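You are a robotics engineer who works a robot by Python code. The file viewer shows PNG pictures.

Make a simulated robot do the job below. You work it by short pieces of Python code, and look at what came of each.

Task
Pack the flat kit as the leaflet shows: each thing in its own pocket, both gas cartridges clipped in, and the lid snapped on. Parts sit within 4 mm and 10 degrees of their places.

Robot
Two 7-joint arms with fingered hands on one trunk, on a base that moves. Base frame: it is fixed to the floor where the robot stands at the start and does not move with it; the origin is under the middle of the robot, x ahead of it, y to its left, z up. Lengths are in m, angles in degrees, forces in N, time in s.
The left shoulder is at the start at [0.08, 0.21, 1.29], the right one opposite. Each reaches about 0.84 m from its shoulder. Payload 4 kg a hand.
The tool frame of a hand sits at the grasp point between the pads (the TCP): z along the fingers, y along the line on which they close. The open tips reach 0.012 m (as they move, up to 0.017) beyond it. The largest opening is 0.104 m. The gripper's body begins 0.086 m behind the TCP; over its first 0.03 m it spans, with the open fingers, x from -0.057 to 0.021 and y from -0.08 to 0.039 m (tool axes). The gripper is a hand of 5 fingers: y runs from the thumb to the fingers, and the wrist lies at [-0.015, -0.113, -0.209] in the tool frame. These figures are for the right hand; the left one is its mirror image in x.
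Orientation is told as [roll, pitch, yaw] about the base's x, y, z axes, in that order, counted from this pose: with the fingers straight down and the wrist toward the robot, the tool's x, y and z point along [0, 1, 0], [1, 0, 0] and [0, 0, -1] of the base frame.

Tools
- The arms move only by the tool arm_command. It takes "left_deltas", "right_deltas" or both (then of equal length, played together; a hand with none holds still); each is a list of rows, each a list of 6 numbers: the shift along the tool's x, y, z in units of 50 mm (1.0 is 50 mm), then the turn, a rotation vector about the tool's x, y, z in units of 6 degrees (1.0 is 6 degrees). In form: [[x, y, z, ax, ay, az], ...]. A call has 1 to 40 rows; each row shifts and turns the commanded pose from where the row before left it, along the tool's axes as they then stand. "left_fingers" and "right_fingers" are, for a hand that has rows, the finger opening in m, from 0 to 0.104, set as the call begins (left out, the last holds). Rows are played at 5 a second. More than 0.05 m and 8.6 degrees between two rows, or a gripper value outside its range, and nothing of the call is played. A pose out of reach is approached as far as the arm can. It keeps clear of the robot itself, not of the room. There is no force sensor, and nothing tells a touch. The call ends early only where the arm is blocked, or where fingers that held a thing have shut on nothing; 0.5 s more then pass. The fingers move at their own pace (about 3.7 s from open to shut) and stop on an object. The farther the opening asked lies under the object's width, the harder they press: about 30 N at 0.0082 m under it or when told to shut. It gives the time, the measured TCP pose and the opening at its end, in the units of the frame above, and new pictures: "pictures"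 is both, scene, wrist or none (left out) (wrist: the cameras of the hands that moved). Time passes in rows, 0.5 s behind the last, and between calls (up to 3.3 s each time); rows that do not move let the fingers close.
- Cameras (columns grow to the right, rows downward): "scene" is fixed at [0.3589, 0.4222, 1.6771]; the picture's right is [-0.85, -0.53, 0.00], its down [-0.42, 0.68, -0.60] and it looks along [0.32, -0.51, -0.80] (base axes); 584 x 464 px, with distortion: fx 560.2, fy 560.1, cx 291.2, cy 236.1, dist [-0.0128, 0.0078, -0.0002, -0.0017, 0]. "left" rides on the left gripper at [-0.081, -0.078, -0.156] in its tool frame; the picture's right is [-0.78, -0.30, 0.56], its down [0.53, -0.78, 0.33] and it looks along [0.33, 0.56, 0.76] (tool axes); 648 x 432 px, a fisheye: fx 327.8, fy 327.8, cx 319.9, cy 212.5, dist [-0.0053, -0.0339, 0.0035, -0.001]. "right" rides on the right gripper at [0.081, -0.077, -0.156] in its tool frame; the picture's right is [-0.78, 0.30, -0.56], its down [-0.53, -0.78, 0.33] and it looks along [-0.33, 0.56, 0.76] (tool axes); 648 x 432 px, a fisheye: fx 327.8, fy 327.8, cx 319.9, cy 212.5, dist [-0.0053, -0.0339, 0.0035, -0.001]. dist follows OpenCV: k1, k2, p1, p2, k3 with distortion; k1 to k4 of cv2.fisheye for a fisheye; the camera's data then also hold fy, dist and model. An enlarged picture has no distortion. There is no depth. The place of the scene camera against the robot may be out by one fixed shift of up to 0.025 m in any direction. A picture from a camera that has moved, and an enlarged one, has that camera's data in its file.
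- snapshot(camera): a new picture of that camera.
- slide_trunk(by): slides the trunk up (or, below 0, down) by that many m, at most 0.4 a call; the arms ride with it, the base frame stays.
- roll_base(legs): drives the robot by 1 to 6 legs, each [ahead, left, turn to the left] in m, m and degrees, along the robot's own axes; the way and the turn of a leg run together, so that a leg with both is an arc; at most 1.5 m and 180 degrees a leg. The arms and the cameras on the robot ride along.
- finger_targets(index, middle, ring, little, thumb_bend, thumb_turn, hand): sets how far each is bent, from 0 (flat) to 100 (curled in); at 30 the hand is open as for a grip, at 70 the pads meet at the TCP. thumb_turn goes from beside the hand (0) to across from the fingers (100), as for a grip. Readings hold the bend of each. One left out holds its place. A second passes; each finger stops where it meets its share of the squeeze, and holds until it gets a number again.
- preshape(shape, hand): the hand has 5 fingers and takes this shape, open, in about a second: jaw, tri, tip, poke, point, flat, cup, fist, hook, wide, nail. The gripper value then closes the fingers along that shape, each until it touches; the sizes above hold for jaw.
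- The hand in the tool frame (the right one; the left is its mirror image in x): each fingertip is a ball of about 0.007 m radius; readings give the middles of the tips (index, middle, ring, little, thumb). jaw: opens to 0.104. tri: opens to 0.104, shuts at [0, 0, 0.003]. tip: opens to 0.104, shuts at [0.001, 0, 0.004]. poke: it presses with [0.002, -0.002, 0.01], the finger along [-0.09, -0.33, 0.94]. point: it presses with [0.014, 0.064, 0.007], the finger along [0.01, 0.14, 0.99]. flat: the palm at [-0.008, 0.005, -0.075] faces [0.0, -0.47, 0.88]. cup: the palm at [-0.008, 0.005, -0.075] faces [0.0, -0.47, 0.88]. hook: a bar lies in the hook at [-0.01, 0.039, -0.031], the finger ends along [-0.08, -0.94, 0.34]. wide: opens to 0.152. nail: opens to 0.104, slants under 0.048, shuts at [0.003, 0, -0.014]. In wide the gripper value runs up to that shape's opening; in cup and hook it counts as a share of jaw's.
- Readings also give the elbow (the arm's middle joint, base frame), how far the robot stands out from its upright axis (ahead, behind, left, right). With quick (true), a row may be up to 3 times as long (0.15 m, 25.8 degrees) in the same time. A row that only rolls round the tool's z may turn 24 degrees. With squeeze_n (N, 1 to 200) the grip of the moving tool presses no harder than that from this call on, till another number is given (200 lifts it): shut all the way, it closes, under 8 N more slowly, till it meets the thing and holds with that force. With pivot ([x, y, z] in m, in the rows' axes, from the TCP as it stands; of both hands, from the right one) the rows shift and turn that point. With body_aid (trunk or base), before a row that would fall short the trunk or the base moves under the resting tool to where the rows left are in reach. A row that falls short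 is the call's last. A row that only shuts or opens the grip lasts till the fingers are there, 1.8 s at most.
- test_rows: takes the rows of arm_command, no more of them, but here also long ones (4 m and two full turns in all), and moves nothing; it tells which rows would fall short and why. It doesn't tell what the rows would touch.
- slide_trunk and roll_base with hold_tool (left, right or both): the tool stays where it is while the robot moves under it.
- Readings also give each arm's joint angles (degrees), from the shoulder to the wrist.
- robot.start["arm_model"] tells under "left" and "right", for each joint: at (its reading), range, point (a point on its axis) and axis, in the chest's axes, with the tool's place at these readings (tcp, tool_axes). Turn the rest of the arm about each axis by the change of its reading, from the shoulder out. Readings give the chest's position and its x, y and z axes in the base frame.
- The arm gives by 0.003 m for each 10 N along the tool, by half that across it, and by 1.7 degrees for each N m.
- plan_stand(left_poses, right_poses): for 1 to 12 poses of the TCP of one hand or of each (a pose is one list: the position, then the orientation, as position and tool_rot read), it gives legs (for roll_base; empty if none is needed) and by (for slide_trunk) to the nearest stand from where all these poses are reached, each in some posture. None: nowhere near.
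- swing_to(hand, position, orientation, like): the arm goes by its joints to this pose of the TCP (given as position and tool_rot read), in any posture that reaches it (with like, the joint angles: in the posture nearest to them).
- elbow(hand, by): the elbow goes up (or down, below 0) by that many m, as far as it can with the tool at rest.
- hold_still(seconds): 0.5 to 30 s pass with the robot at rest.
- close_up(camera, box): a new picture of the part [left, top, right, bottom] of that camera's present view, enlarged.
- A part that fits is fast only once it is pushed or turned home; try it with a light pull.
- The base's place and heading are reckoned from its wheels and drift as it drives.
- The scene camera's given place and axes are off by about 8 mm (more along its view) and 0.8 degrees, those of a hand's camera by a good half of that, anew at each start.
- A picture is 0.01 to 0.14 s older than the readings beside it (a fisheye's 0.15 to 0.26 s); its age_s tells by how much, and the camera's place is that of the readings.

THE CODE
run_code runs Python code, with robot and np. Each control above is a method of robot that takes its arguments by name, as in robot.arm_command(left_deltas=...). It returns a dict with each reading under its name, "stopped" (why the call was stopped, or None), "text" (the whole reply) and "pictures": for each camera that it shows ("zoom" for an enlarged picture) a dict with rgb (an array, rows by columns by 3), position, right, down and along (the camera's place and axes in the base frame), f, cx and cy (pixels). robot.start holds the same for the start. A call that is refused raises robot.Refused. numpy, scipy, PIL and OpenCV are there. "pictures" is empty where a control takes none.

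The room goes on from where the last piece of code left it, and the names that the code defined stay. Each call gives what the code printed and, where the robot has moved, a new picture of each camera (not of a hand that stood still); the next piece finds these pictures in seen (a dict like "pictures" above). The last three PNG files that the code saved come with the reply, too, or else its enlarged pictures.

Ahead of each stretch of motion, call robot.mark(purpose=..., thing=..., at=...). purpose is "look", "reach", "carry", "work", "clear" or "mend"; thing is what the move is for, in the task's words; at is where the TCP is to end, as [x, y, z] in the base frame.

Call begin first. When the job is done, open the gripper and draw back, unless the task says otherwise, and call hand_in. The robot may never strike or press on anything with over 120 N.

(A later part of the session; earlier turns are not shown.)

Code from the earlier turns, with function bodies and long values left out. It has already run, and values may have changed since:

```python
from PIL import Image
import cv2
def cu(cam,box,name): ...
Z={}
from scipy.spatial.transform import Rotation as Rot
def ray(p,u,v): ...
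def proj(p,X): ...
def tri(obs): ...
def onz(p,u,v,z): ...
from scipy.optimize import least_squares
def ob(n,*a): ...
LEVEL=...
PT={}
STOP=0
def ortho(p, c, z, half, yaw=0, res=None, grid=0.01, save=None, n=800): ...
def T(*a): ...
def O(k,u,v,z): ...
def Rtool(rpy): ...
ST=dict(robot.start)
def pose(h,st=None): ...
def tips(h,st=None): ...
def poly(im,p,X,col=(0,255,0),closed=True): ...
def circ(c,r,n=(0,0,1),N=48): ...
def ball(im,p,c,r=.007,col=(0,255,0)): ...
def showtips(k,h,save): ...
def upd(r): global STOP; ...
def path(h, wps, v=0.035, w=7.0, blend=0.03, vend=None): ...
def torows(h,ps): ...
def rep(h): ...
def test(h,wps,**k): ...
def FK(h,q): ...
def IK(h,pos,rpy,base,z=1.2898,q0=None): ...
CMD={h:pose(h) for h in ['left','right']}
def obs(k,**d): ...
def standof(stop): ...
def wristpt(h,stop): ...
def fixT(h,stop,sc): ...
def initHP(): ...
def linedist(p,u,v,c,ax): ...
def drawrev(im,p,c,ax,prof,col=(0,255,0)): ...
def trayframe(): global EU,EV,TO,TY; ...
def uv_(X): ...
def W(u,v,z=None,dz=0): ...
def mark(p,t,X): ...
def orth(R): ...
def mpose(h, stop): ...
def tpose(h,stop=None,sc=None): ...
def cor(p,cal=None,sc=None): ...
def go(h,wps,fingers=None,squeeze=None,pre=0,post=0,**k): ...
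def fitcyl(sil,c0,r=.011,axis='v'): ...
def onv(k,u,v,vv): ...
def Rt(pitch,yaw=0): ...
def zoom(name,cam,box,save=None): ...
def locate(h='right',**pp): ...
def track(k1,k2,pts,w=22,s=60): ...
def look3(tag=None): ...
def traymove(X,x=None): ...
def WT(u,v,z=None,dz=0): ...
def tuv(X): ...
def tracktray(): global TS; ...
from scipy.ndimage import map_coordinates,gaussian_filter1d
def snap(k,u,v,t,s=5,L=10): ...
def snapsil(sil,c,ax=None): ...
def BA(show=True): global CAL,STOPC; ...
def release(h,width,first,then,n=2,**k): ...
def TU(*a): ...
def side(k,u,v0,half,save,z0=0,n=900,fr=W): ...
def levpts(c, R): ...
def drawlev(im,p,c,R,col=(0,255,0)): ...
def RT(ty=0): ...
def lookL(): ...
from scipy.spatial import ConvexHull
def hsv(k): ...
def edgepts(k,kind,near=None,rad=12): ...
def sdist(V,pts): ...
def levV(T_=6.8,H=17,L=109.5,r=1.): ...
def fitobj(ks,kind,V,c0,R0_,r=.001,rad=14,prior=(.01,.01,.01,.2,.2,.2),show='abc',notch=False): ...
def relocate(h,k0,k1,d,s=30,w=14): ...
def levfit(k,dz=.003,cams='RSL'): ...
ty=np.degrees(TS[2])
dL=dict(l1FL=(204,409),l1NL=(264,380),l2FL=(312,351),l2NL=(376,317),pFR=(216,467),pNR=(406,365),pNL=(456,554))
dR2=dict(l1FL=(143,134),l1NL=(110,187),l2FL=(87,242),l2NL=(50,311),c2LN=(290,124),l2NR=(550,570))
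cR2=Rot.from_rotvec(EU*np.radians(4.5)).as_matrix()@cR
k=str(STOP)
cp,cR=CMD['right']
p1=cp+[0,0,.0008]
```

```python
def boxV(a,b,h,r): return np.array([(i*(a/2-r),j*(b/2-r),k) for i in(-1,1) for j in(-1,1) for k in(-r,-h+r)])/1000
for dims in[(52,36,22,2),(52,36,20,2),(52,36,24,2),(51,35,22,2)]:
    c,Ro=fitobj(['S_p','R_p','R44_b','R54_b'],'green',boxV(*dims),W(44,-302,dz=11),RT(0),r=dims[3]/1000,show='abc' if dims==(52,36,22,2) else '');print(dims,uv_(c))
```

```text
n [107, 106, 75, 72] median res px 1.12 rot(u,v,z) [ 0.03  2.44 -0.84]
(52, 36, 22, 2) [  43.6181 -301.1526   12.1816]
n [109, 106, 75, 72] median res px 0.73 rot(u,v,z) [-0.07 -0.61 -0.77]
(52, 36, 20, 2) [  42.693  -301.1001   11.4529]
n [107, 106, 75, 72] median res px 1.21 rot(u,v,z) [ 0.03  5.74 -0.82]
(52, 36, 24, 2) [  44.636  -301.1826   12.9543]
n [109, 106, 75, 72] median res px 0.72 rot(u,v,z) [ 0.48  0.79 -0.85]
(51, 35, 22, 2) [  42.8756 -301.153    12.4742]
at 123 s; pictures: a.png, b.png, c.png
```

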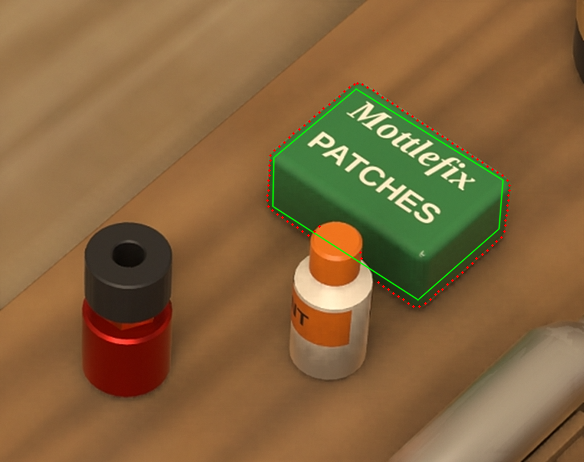

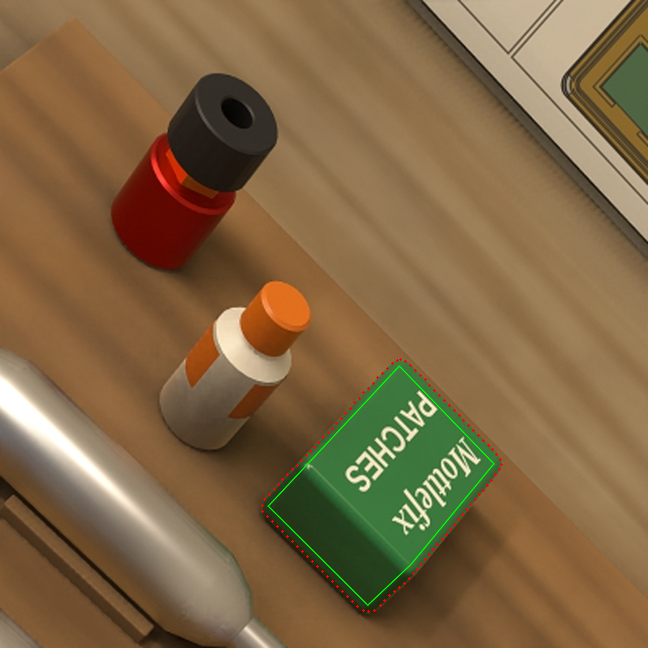

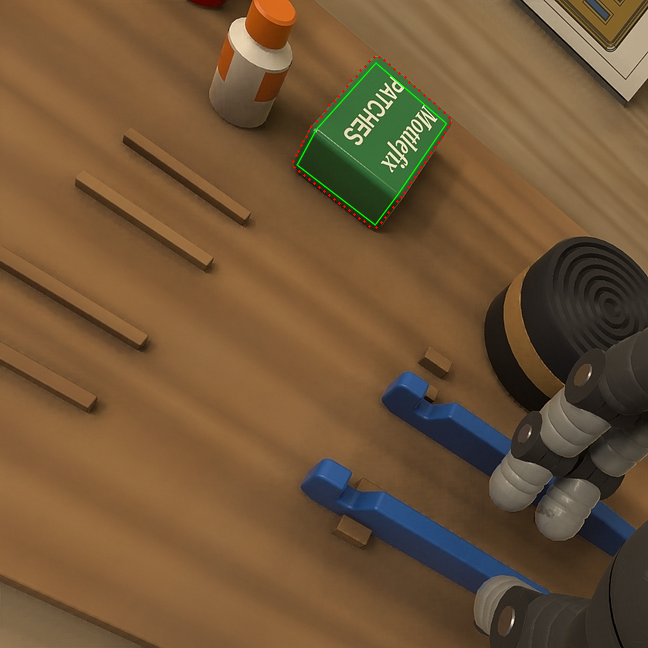

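```python
gb=W(43.3,-301.2,dz=9.5)
mark('reach','patch box',gb)
go('right',[(W(-50,-60,dz=62),Rt(-4)),(W(25,-295,dz=62),Rt(0,-.8)),(gb+[0,0,.022],Rt(0,-.8))],fingers=0.066,v=0.035,blend=.025,post=3);print(STOP)
tracktray()
zoom('R%d_f'%STOP,'right',[215,165,415,365],'a');zoom('R%d_b'%STOP,'right',[100,60,380,300],'b');zoom('S%d_p'%STOP,'scene',[283,160,373,232],'c');
```

```text
right t 126.3 pos [ 0.6653 -0.2443  0.8762] rot [-0.3, -0.1, -10.2] err mm [-0.3 -1.3 -0.4] w 0.0653 q [10.5, 3.9, 10.8, 100.9, 6.4, -68.2, -11.9]
  tips [[0.0097, 0.0399, 0.0038], [-0.009, 0.0394, 0.0038], [-0.0241, -0.0065, -0.0556], [-0.0366, -0.0077, -0.0623], [-0.0001, -0.0409, 0.0025]] [45.0, 44.0, 95.0, 96.0, 45.0, 100.0]
65
tray shift [-4.22 -1.13] -0.9 n ['pFL', 'pNL', 'pNR', 'pFR', 'l1NL', 'l2NL', 'l2NR'] maxres 0.28
at 126 s; pictures: scene, right, a.png, b.png, c.png
```

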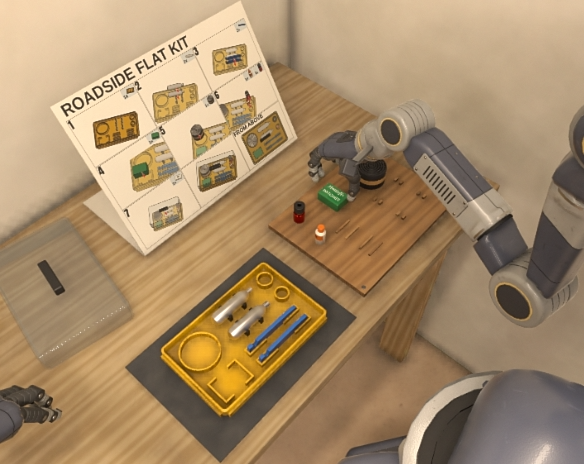

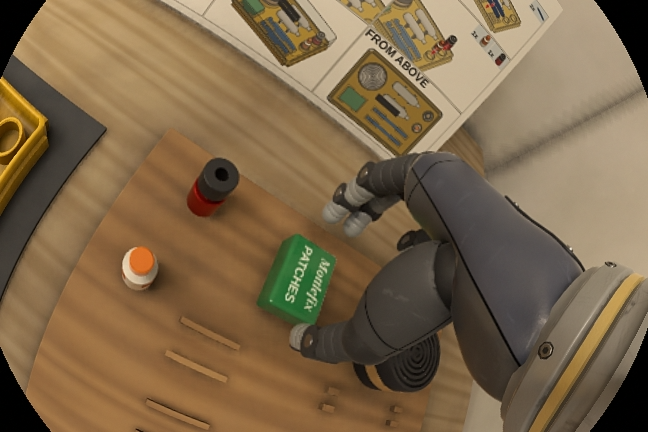

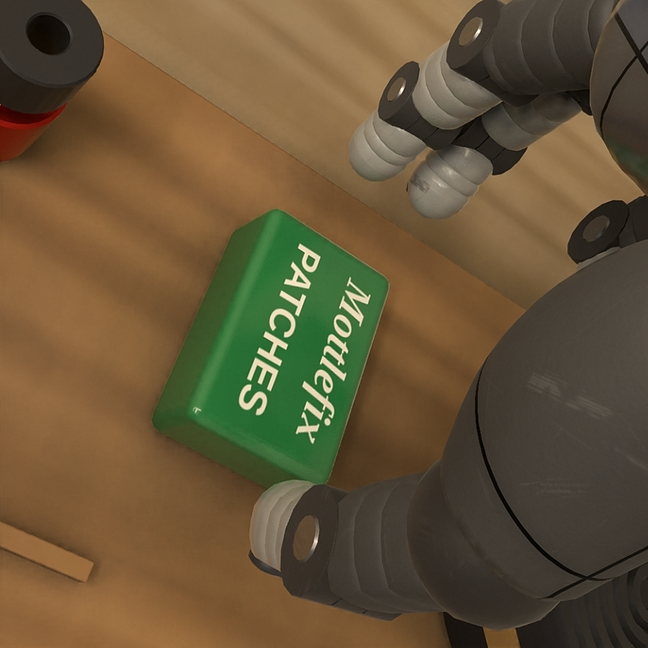

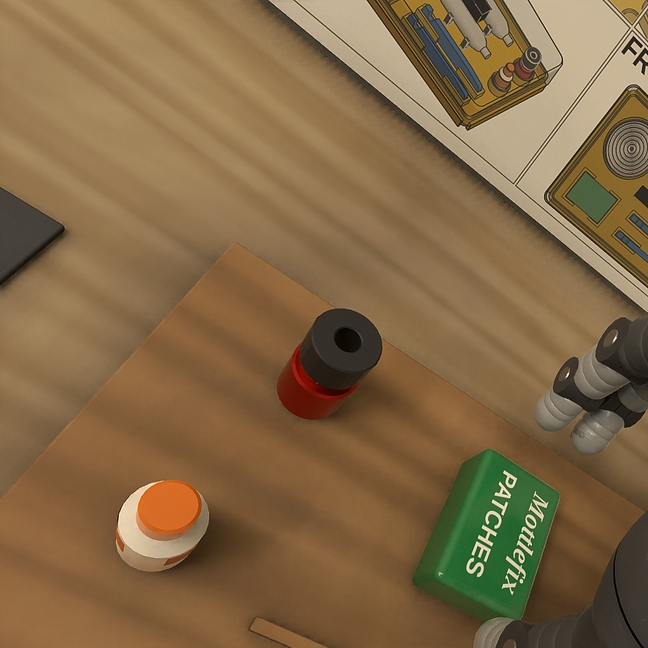

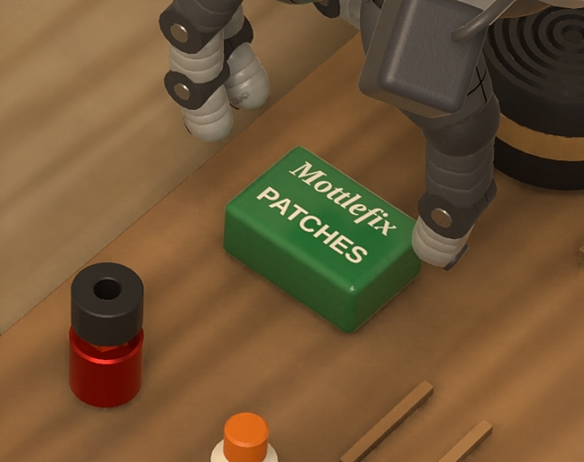

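```python
locate(R65_b=dict(infl=(347,340),matFR=(66,229),boardFL=(235,242)));print('cmd',uv_(CMD['right'][0]))
c,Ro=fitobj(['R65_f','S65_p'],'green',boxV(51.8,35.6,20.5,2),W(43,-301,dz=11),RT(0),r=.002,show='',prior=(.01,.01,.01,.003,.003,.2));print(uv_(c))
zoom('S65_g','scene',[280,195,355,255],'a');zoom('S65_t','scene',[140,250,330,430],'b');zoom('S65_lid','scene',[0,210,150,380],'c');print(track('S_lid','S65_lid',[(165,185),(422,120)]))
print(ST['right_elbow'])
```

```text
locate res [ 0.6 -0.3  0.2 -1.1 -0.9  2. ] tcp [  43.  -301.9   31.8] rot [ 0.05  0.03 -0.02]
cmd [  43.3 -301.2   31.5]
n [123, 88] median res px 0.42 rot(u,v,z) [ 0.05  0.13 -0.86]
[  43.2267 -301.6397   10.778 ]
[(-0.0, 0.0, 1.0), (-0.0, 0.0, 1.0)]
[0.2842, -0.1304, 0.9892]
at 126 s; pictures: a.png, b.png, c.png
```

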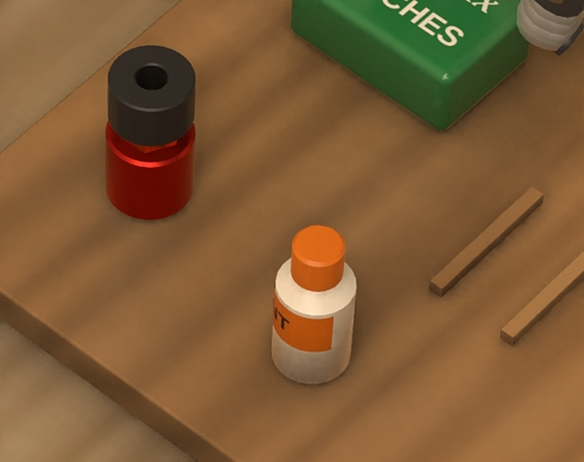

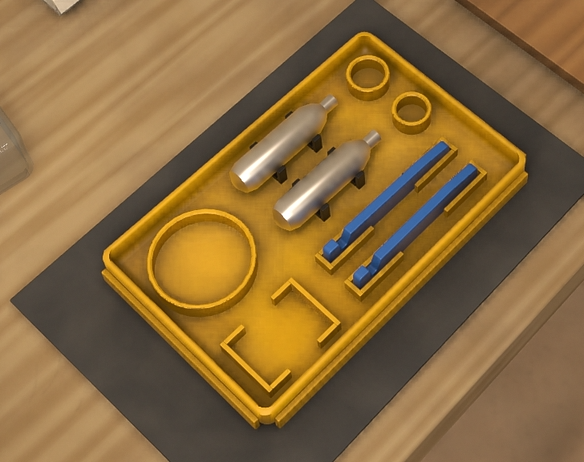

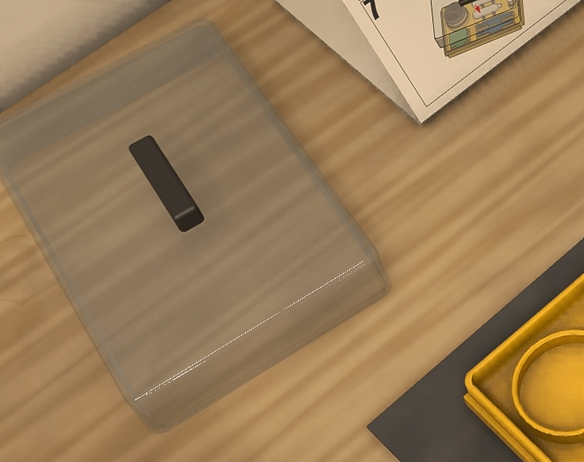

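```python
gb=W(43.6,-301,dz=9.3)
go('right',[(gb,Rt(0,-.8))],v=0.008)
go('right',[],fingers=0.0,squeeze=10,post=2);print(STOP)
zoom('R%d_f'%STOP,'right',[215,165,415,365],'a');zoom('S%d_p'%STOP,'scene',[283,160,373,232],'b')
pc=np.mean([tuv(PT[n]) for n in LEVEL[0]],0);print(pc)
wp=[(gb+[0,0,.065],Rt(0,-.8)),(WT(pc[0],pc[1],dz=60),Rt(0,90+ty)),(WT(pc[0],pc[1],dz=20),Rt(0,90+ty))]
test('right',wp,v=.03,blend=.02)
```

```text
right t 127.8 pos [ 0.6664 -0.2438  0.8541] rot [-0.3, -0.1, -10.2] err mm [ 0.5 -0.9 -0.3] w 0.0653 q [10.4, 2.8, 10.8, 97.9, 6.7, -64.0, -12.2]
  tips [[0.0097, 0.0399, 0.0038], [-0.009, 0.0394, 0.0038], [-0.0241, -0.0065, -0.0556], [-0.0366, -0.0077, -0.0623], [-0.0001, -0.0409, 0.0025]] [45.0, 44.0, 95.0, 96.0, 45.0, 100.0]
right t 129.5 pos [ 0.6665 -0.2438  0.8544] rot [-0.4, -0.1, -10.2] err mm [ 0.6 -0.9 -0. ] w 0.0468 q [10.4, 2.8, 10.8, 97.9, 6.7, -64.1, -12.2]
  tips [[0.0084, 0.03, 0.004], [-0.0089, 0.0297, 0.004], [-0.0232, -0.007, -0.0628], [-0.0359, -0.0078, -0.0669], [0.0009, -0.0327, 0.0039]] [52.0, 52.0, 100.0, 100.0, 52.0, 100.0]
67
[-71.9613  92.285   -6.0976]
every row is in reach
right fingertips at the last pose, as now bent (base frame): [[0.613, 0.195, 0.86], [0.629, 0.192, 0.86], [0.637, 0.153, 0.926], [0.649, 0.149, 0.931], [0.609, 0.132, 0.861]]
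at 130 s; pictures: scene, right, a.png, b.png
```

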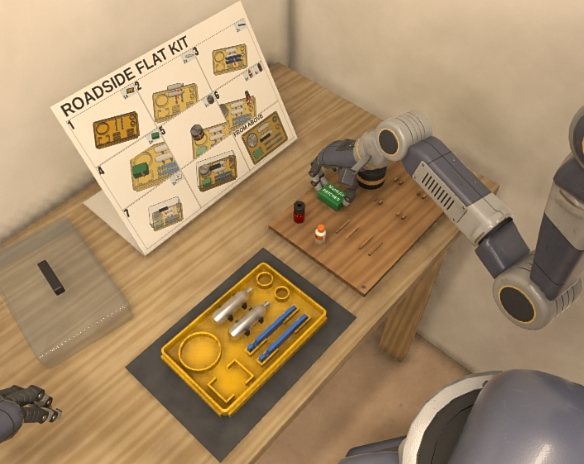

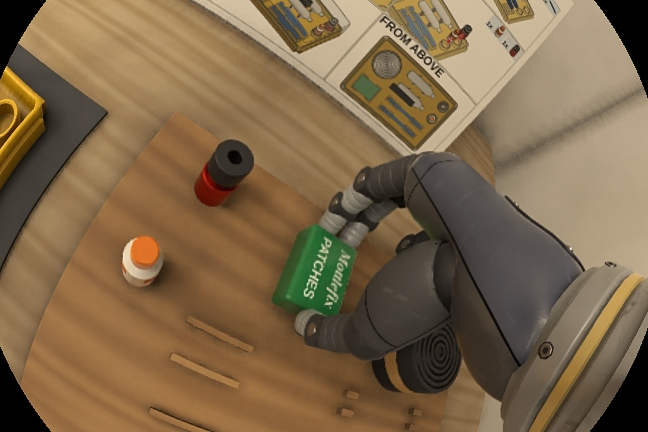

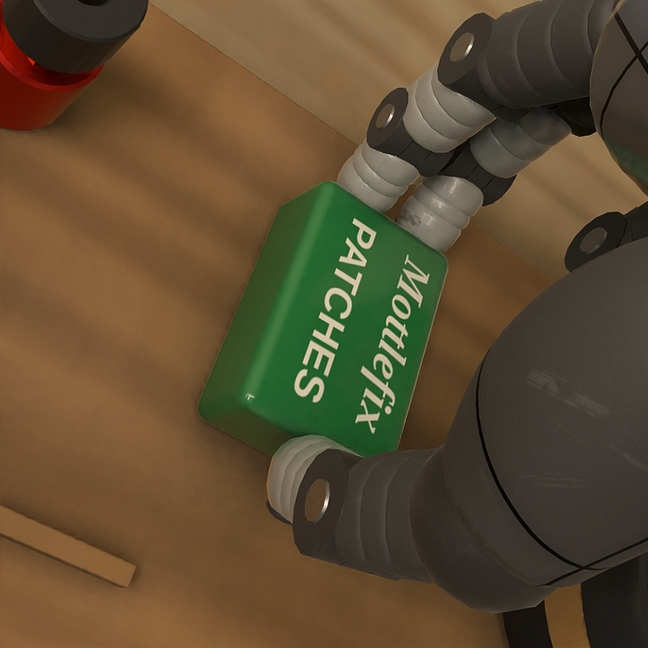

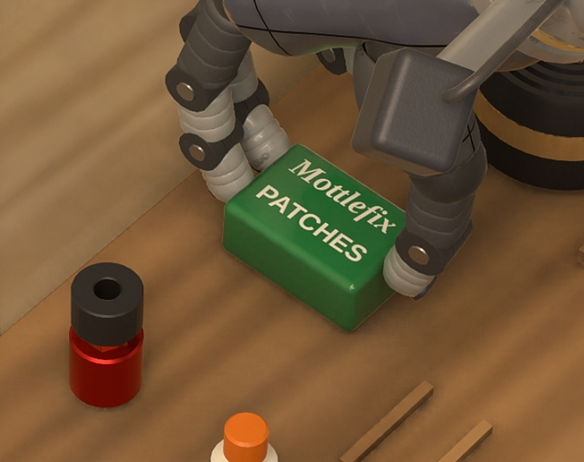

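```python
mark('carry','patch box',WT(pc[0],pc[1],dz=6))
go('right',[(gb+[0,0,.012],Rt(0,-.8))],v=0.008)
zoom('Rc','right',[215,165,415,365]);t=track('R67_f','Rc',[(350,260),(320,380)],s=25);print(t)
assert ST['right_width']>0.045 and abs(t[0][0])<5 and abs(t[1][0])<5
go('right',wp,v=.03,blend=.02,post=3);print(STOP)
def lookB():
    zoom('R%d_f'%STOP,'right',[215,165,415,365],'a');zoom('S%d_f'%STOP,'scene',[190,325,290,415],'b');zoom('L%d_f'%STOP,'left',[375,15,465,105],'c')
lookB()
```

```text
right t 130.8 pos [ 0.666  -0.2447  0.8664] rot [-0.4, -0.1, -10.2] err mm [ 0.1 -1.8 -0. ] w 0.0468 q [10.5, 3.6, 10.8, 99.6, 6.5, -66.5, -12.1]
  tips [[0.0084, 0.03, 0.004], [-0.0089, 0.0297, 0.004], [-0.0253, -0.0044, -0.0657], [-0.0364, -0.0046, -0.0705], [0.0009, -0.0327, 0.0039]] [52.0, 52.0, 100.0, 100.0, 52.0, 100.0]
[(-0.0, 0.5, 0.97), (-0.1, 0.7, 0.99)]
right t 135.2 pos [0.6158 0.163  0.864 ] rot [0.0, 0.3, 79.4] err mm [ 1.2 -1.6 -1.1] w 0.0462 q [-17.9, 20.2, -16.0, 80.8, 32.0, -74.2, -46.9]
  tips [[0.0088, 0.0299, 0.0036], [-0.0089, 0.0297, 0.004], [-0.0249, -0.0036, -0.0644], [-0.0377, -0.0054, -0.071], [0.0009, -0.0327, 0.0039]] [52.0, 52.0, 100.0, 100.0, 52.0, 100.0]
69
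at 135 s; pictures: scene, right, a.png, b.png, c.png
```

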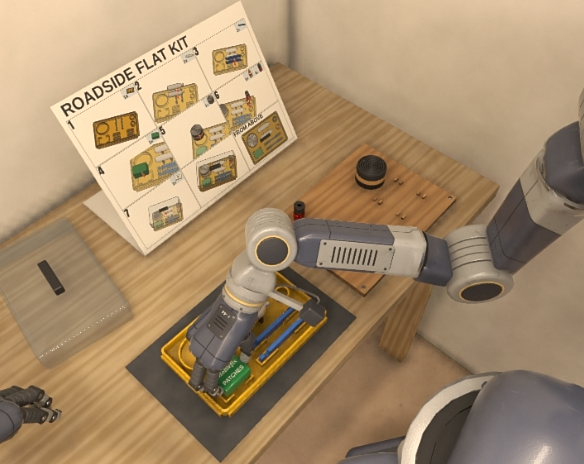

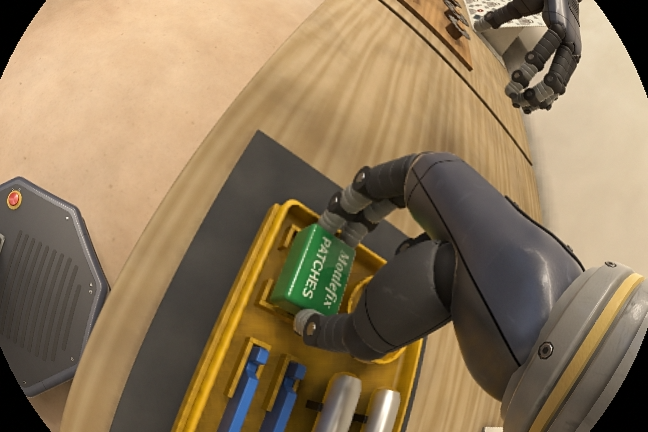

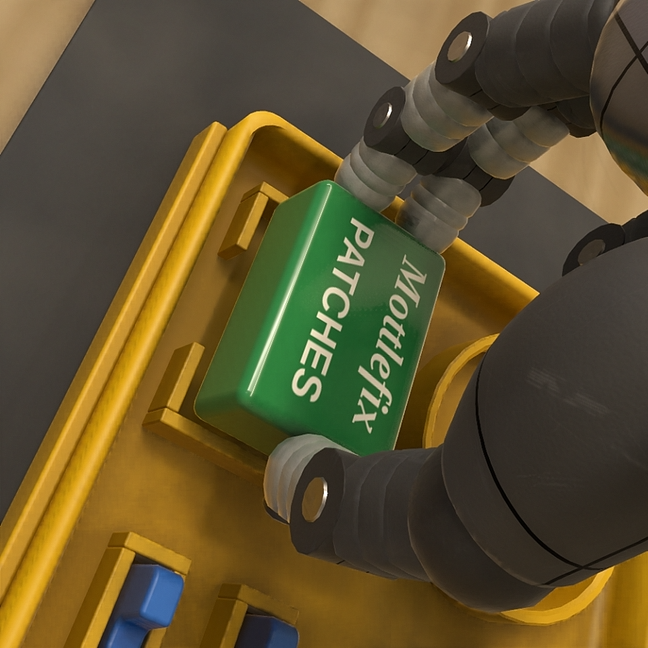

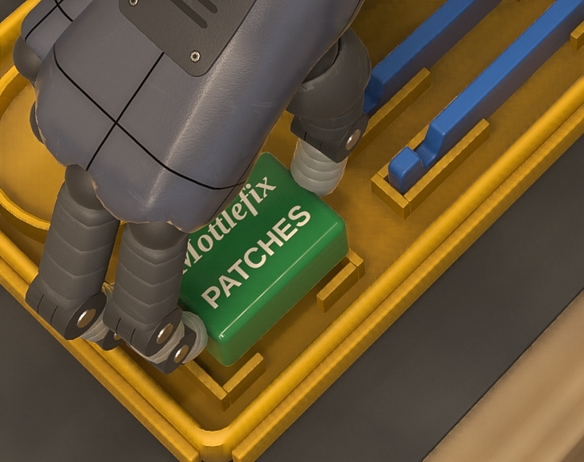

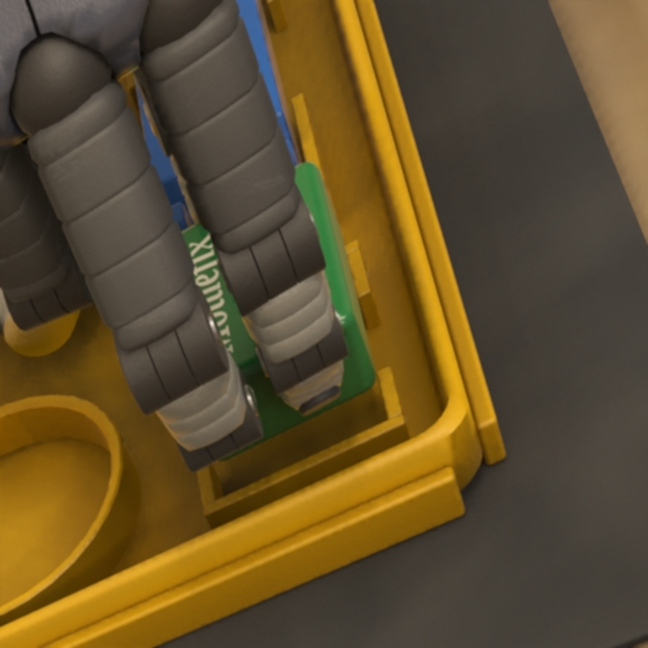

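```python
dR=dict(pNL=(264,180),pNR=(165,408),l2NL=(131,531),l2FL=(193,560),l1NL=(243,584))
dL=dict(pNL=(405,421),pFL=(204,514),pNR=(357,239))
locate(R69_f=dR);locate('left',L69_f=dL);print('cmd',tuv(CMD['right'][0]))
def boxfit(k):
    P,R=tpose('right');c,Ro=fitobj([x+'%s_f'%k for x in 'RSL'],'green',boxV(35.6,51.8,20.5,2),P+[0,0,.002],RT(ty),r=.002)
    print('tcp',tuv(P),'top',tuv(c),'bottom',tuv(c+Ro@[0,0,-.0205]),'target',pc)
boxfit('69')
```

```text
locate res [ 1.3 -0.3 -4.2  8.  -0.  -0.7  0.3 -0.2  0.4 -0.7] tcp [-75.1  90.2  18.6] rot [0.01 0.06 0.04]
locate res [-1.   1.   0.3 -1.3  0.8  0.1] tcp [ -1.4 360.5 115.3] rot [ 0.01 -0.02 -0.26]
cmd [-71.9613  92.285   20.    ]
n [102, 49, 61] median res px 0.96 rot(u,v,z) [ 1.98 -1.41  0.54]
tcp [-72.2595  90.1614  18.5521] top [-73.2448  89.5014  19.0805] bottom [-72.7434  90.212   -1.401 ] target [-71.9613  92.285   -6.0976]
at 135 s; pictures: a.png, b.png, c.png
```

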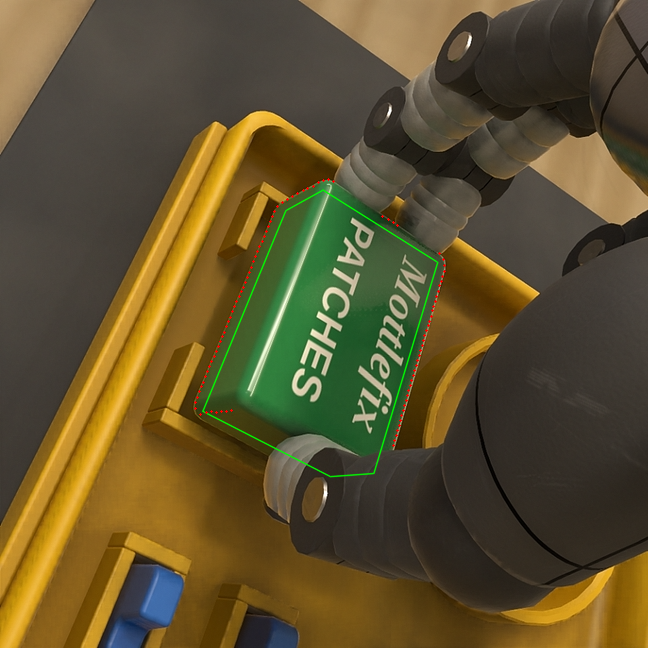

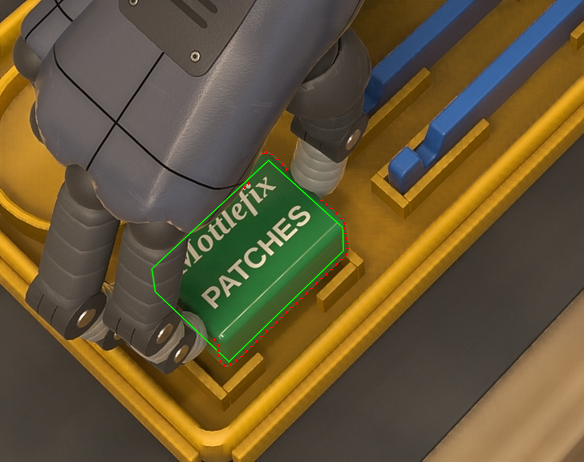

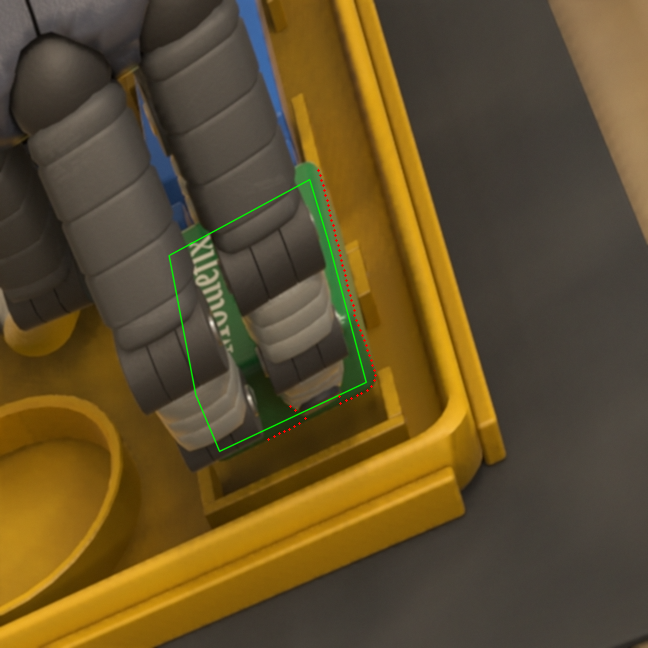

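```python
dR['pNR']=(161,415);locate(R69_f=dR)
gs,gt=np.meshgrid(np.arange(-20,20.1,.25),np.arange(-11,3,.25))  # along the text, up the text
def samp(k,X):
    uv=proj(cor(Z[k]),X.reshape(-1,3));g=cv2.GaussianBlur(Z[k]['rgb'][...,0].astype(float),(0,0),2);s=map_coordinates(g,[uv[:,1],uv[:,0]],order=1);return (s-s.mean())/s.std()
Rb=RT(-.85-90);loc=np.stack([gt,-gs,0*gs],-1).reshape(-1,3)/1000
c65=W(43.2,-301.6,dz=10.8);ref=(samp('R65_f',c65+loc@Rb.T)+samp('S65_p',c65+loc@Rb.T))/2
print('ref agree',np.mean(samp('R65_f',c65+loc@Rb.T)*samp('S65_p',c65+loc@Rb.T)))
def labelfit(k,c0):
    f=lambda x:np.concatenate([samp(a+k+'_f',c0+x[:3]+loc@(RT(ty)@Rot.from_rotvec(x[3:]).as_matrix()).T)-ref for a in 'RS'])
    s=least_squares(f,np.zeros(6)+1e-4,x_scale=[.001]*3+[.03]*3,jac='3-point',diff_step=None);c=c0+s.x[:3];Ro=RT(ty)@Rot.from_rotvec(s.x[3:]).as_matrix()
    print('rms',s.fun.std().round(2),'top',tuv(c),'rot',np.degrees(s.x[3:]).round(1),'bottom',tuv(c+Ro@[0,0,-.0205]))
labelfit('69',WT(-73,89.8,dz=20))
for k,nm in zip(['R69_f','S69_f','L69_f'],'abc'):
    p=cor(Z[k]);im=p['rgb'].copy();X=WT(-72.8,89.8,dz=20)+boxV(34.6,50.8,19.5,0)@RT(ty+.5).T-[0,0,.0005];uv=proj(p,X);cv2.polylines(im,[np.round(uv[ConvexHull(uv).vertices]*16).astype(np.int32)],True,(255,0,255),1,cv2.LINE_AA,4);Image.fromarray(im).save(nm+'.png')
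```

```text
locate res [ 0.8 -0.2 -0.6  1.3 -0.4 -0.4 -0.  -0.   0.2 -0.5] tcp [-75.   90.2  18.6] rot [ 0.01  0.08 -0.01]
ref agree 0.9550179047696944
rms 0.42 top [-73.1995  89.5896  20.56  ] rot [-0.7 -0.5 -0.8] bottom [-73.032   89.3478   0.0621]
at 135 s; pictures: a.png, b.png, c.png
```

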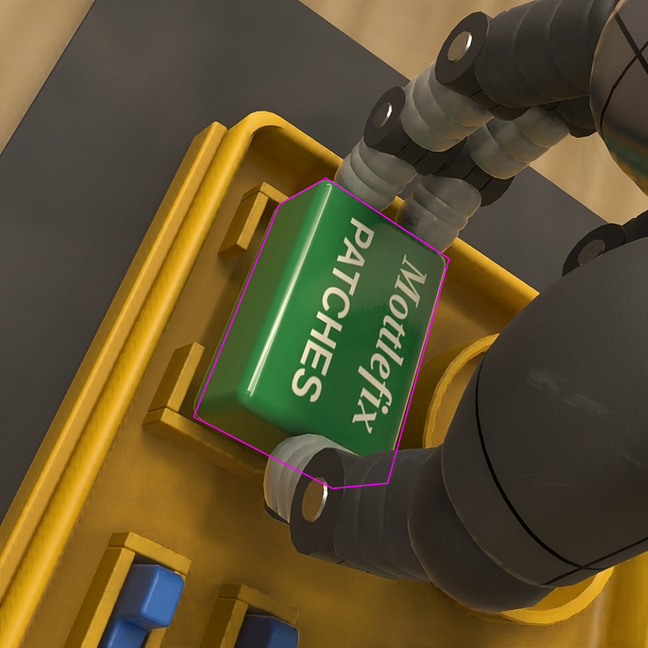

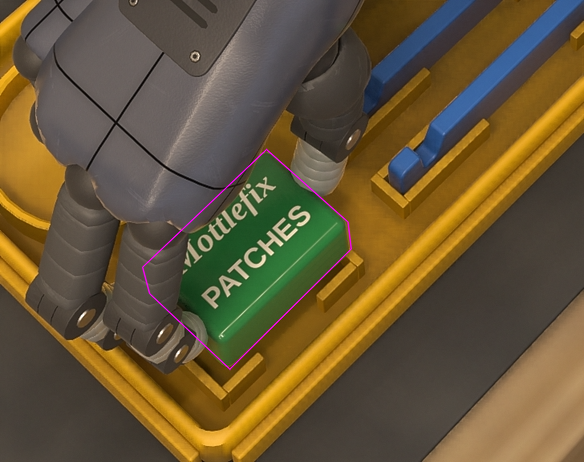

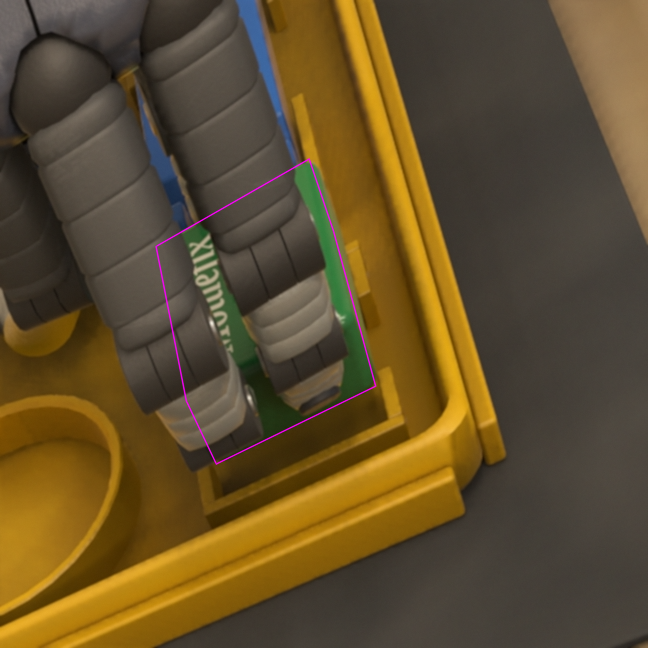

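```python
cp,cR=CMD['right']
go('right',[(cp+EU*.0008+EV*.002+[0,0,-.0035],Rt(0,90.5+ty))],v=0.003,post=2);print(STOP)
lookB();k=str(STOP);relocate('right','R69_f','R%s_f'%k,dR,s=40);P,R=tpose('right');print(tuv(P));labelfit(k,P-EU*.001-EV*.0006+[0,0,.002])
```

```text
right t 136.5 pos [0.6158 0.167  0.8609] rot [0.1, 0.3, 79.9] err mm [ 0.1  0.6 -0.7] w 0.0462 q [-18.1, 20.6, -16.2, 79.7, 32.3, -73.7, -47.4]
  tips [[0.0088, 0.0299, 0.0036], [-0.0089, 0.0297, 0.004], [-0.0249, -0.0036, -0.0644], [-0.0377, -0.0054, -0.071], [0.0009, -0.0327, 0.0039]] [52.0, 52.0, 100.0, 100.0, 52.0, 100.0]
70
locate res [ 1.  -0.  -0.8  1.5 -0.5 -0.4  0.  -0.2  0.2 -0.4] tcp [-74.7  92.5  15.4] rot [-0.06  0.05 -0.03]
[-71.9023  92.5487  15.3829]
rms 0.35 top [-72.8511  92.0962  16.9254] rot [-0.6  0.5 -0.2] bottom [-73.0288  91.8995  -3.5729]
at 137 s; pictures: scene, right, a.png, b.png, c.png
```

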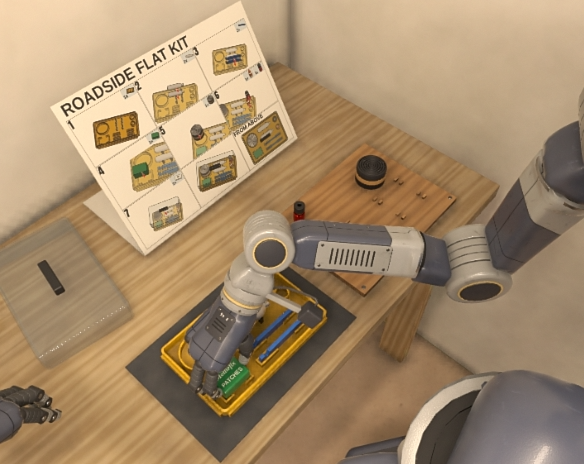

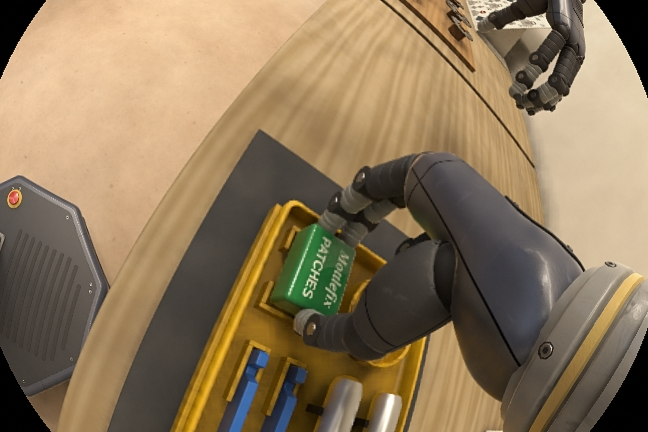

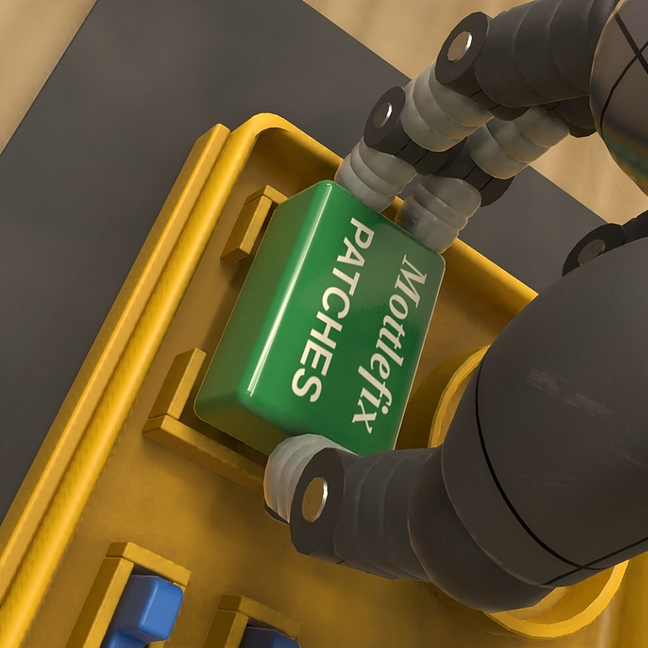

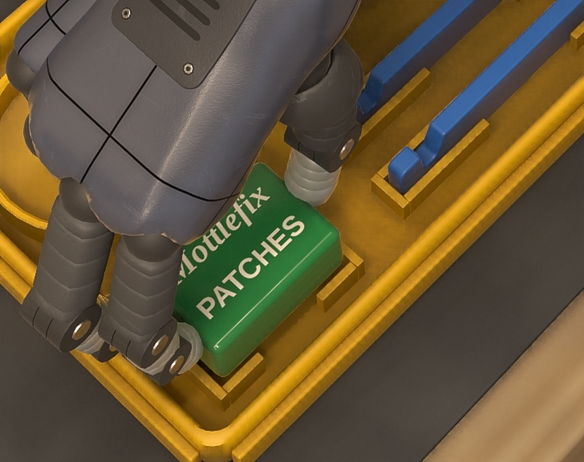

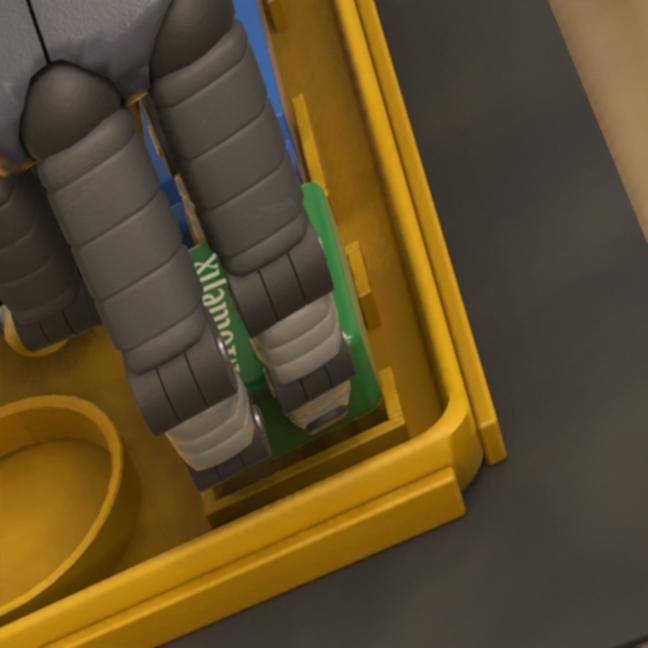

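```python
cp,cR=CMD['right']
p1=cp+EU*.0008+[0,0,-.0007]
go('right',[(p1,cR),(p1+[0,0,-.008],cR)],v=0.003,blend=.0007,post=2);print(STOP)
lookB();k=str(STOP);print(track('R70_f','R%s_f'%k,[(350,260),(320,380)],s=25),track('S70_f','S%s_f'%k,[(210,440),(405,200)],s=25))
relocate('right','R69_f','R%s_f'%k,dR,s=50);P,R=tpose('right');print(tuv(P));labelfit(k,P-EU*.001-EV*.0006+[0,0,.002])
```

```text
right t 138.2 pos [0.6171 0.1668 0.8523] rot [0.1, 0.3, 79.9] err mm [ 0.6  0.5 -0.6] w 0.0462 q [-18.1, 20.3, -16.2, 78.3, 32.5, -72.3, -48.3]
  tips [[0.0088, 0.0299, 0.0036], [-0.0089, 0.0297, 0.004], [-0.0249, -0.0036, -0.0644], [-0.0377, -0.0054, -0.071], [0.0009, -0.0327, 0.0039]] [52.0, 52.0, 100.0, 100.0, 52.0, 100.0]
71
[(-0.0, 0.0, 1.0), (-0.0, -0.0, 1.0)] [(-0.0, -0.0, 1.0), (-0.0, -0.0, 1.0)]
locate res [ 1.2 -0.3 -0.7  1.7 -0.5 -0.3 -0.2 -0.4  0.2 -0.2] tcp [-74.2  92.6   6.2] rot [-0.04  0.09 -0.03]
[-71.4811  92.5972   6.1631]
rms 0.36 top [-72.4847  92.0591   7.8671] rot [-0.6  0.3 -0.2] bottom [-72.6013  91.8394 -12.6314]
at 138 s; pictures: scene, right, a.png, b.png, c.png
```

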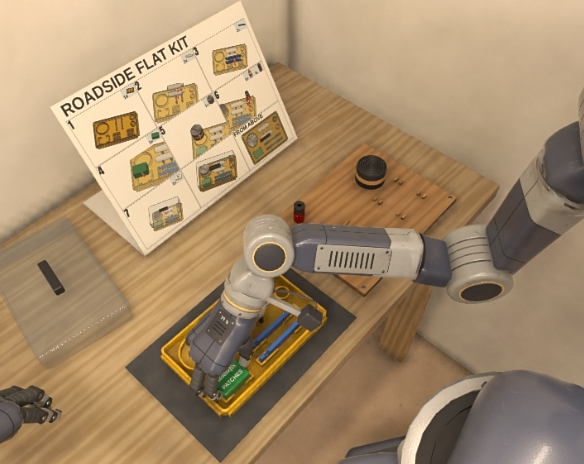

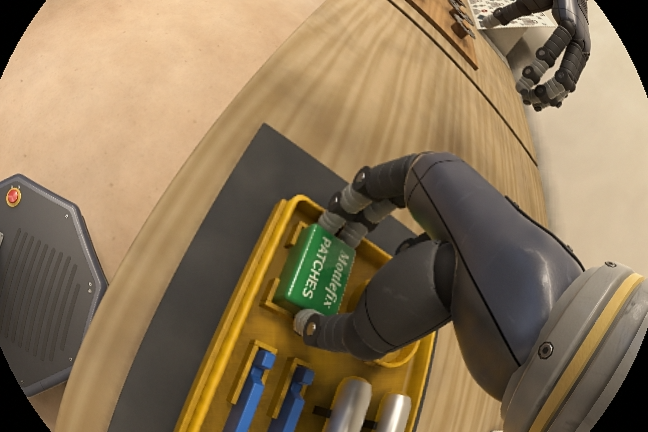

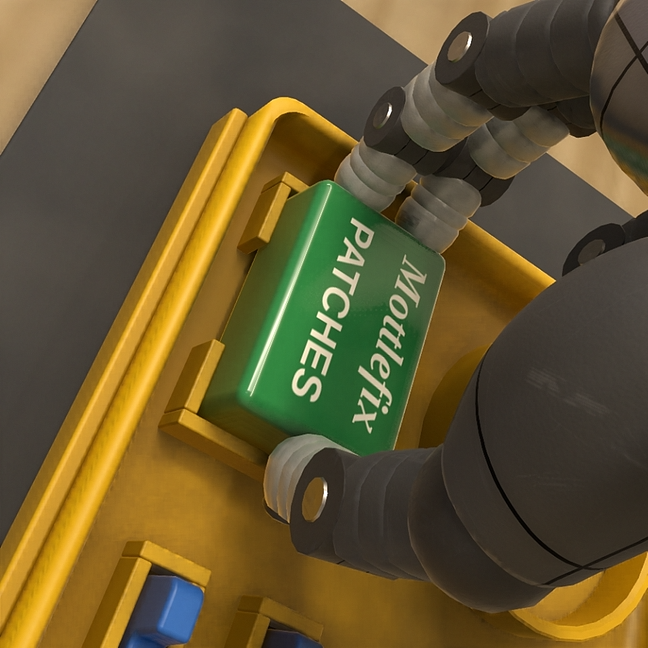

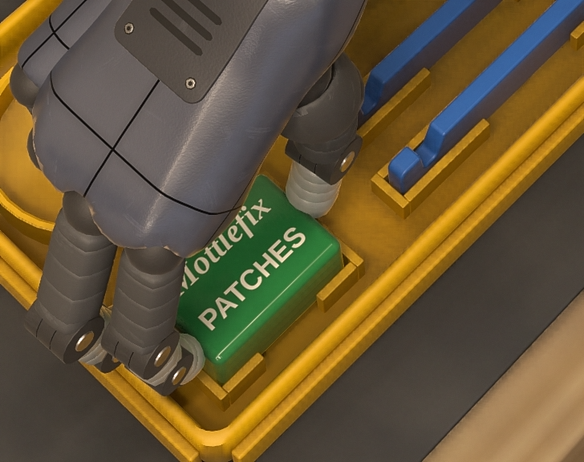

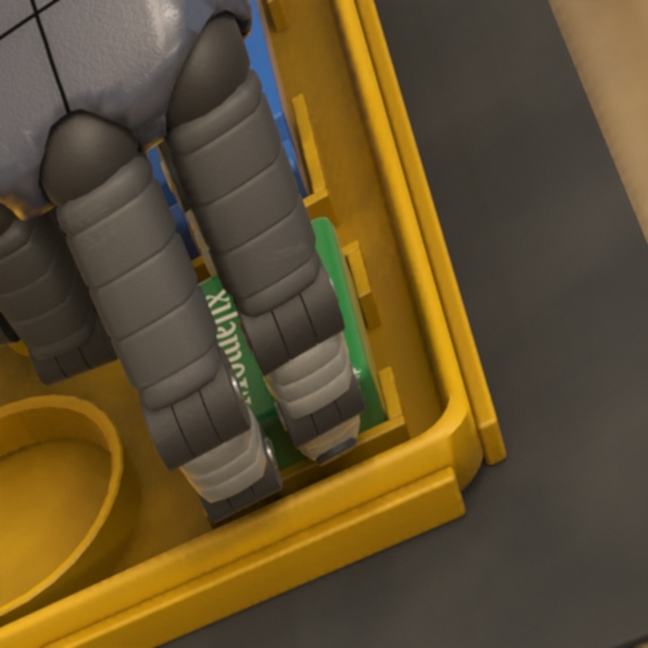

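```python
zoom('S71_u','scene',[340,145,415,205]);print(track('S_l','S_l',[(100,100)]));Image.fromarray(Z['S71_u']['rgb']).save('d.png')
tu=uv_(O('Sg_f',129,66,TO[2]+.0303));print(tu)
cp,cR=CMD['right']
mark('clear','patch box',cp+[0,0,.03])
p1=cp-EV*.0008+[0,0,.0005]
release('right',0.0545,(p1,cR),[(p1+[0,0,.025],cR)],n=3,v=0.009)
gt_=W(tu[0],tu[1],dz=23)
mark('reach','rolled inner tube',gt_)
go('right',[(WT(-65,50,dz=75),Rt(0,82)),(gt_+[0,0,.052],Rt(0,0)),(gt_+[0,0,.028],Rt(0,0))],fingers=0.078,v=0.04,w=8,blend=.02,post=3);print(STOP)
tracktray()
zoom('R%d_f'%STOP,'right',[215,165,415,365],'a');zoom('R%d_b'%STOP,'right',[40,10,380,300],'b');zoom('S%d_u'%STOP,'scene',[340,135,425,205],'c');
```

```text
[(-0.0, -0.0, 1.0)]
[  23.8778 -395.8981   30.3   ]
right t 141.1 pos [0.6165 0.1651 0.8776] rot [0.1, 0.2, 79.9] err mm [ 0.2 -0.4 -0.8] w 0.054 q [-17.9, 21.3, -16.1, 82.0, 32.2, -76.3, -46.1]
  tips [[0.0093, 0.0333, 0.004], [-0.0096, 0.0334, 0.0041], [-0.0256, -0.0062, -0.0554], [-0.0366, -0.0081, -0.0622], [0.001, -0.0343, 0.0031]] [49.0, 49.0, 95.0, 96.0, 49.0, 100.0]
right t 145.0 pos [ 0.63   -0.3334  0.8963] rot [0.0, 0.0, -9.4] err mm [-0.7 -0.2  0.2] w 0.0786 q [22.8, 8.9, 19.3, 100.4, 16.9, -77.4, -32.4]
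  tips [[0.0083, 0.0462, 0.0044], [-0.0089, 0.0463, 0.0034], [-0.0256, -0.0062, -0.0554], [-0.0366, -0.0081, -0.0622], [-0.0007, -0.047, 0.0028]] [40.0, 40.0, 95.0, 96.0, 39.0, 99.0]
73
tray shift [-4.23 -1.14] -0.91 n ['pFL', 'pNL', 'pNR', 'l1NL', 'l2FL', 'l2NL', 'l2NR'] maxres 0.34
at 145 s; pictures: scene, right, a.png, b.png, c.png
```

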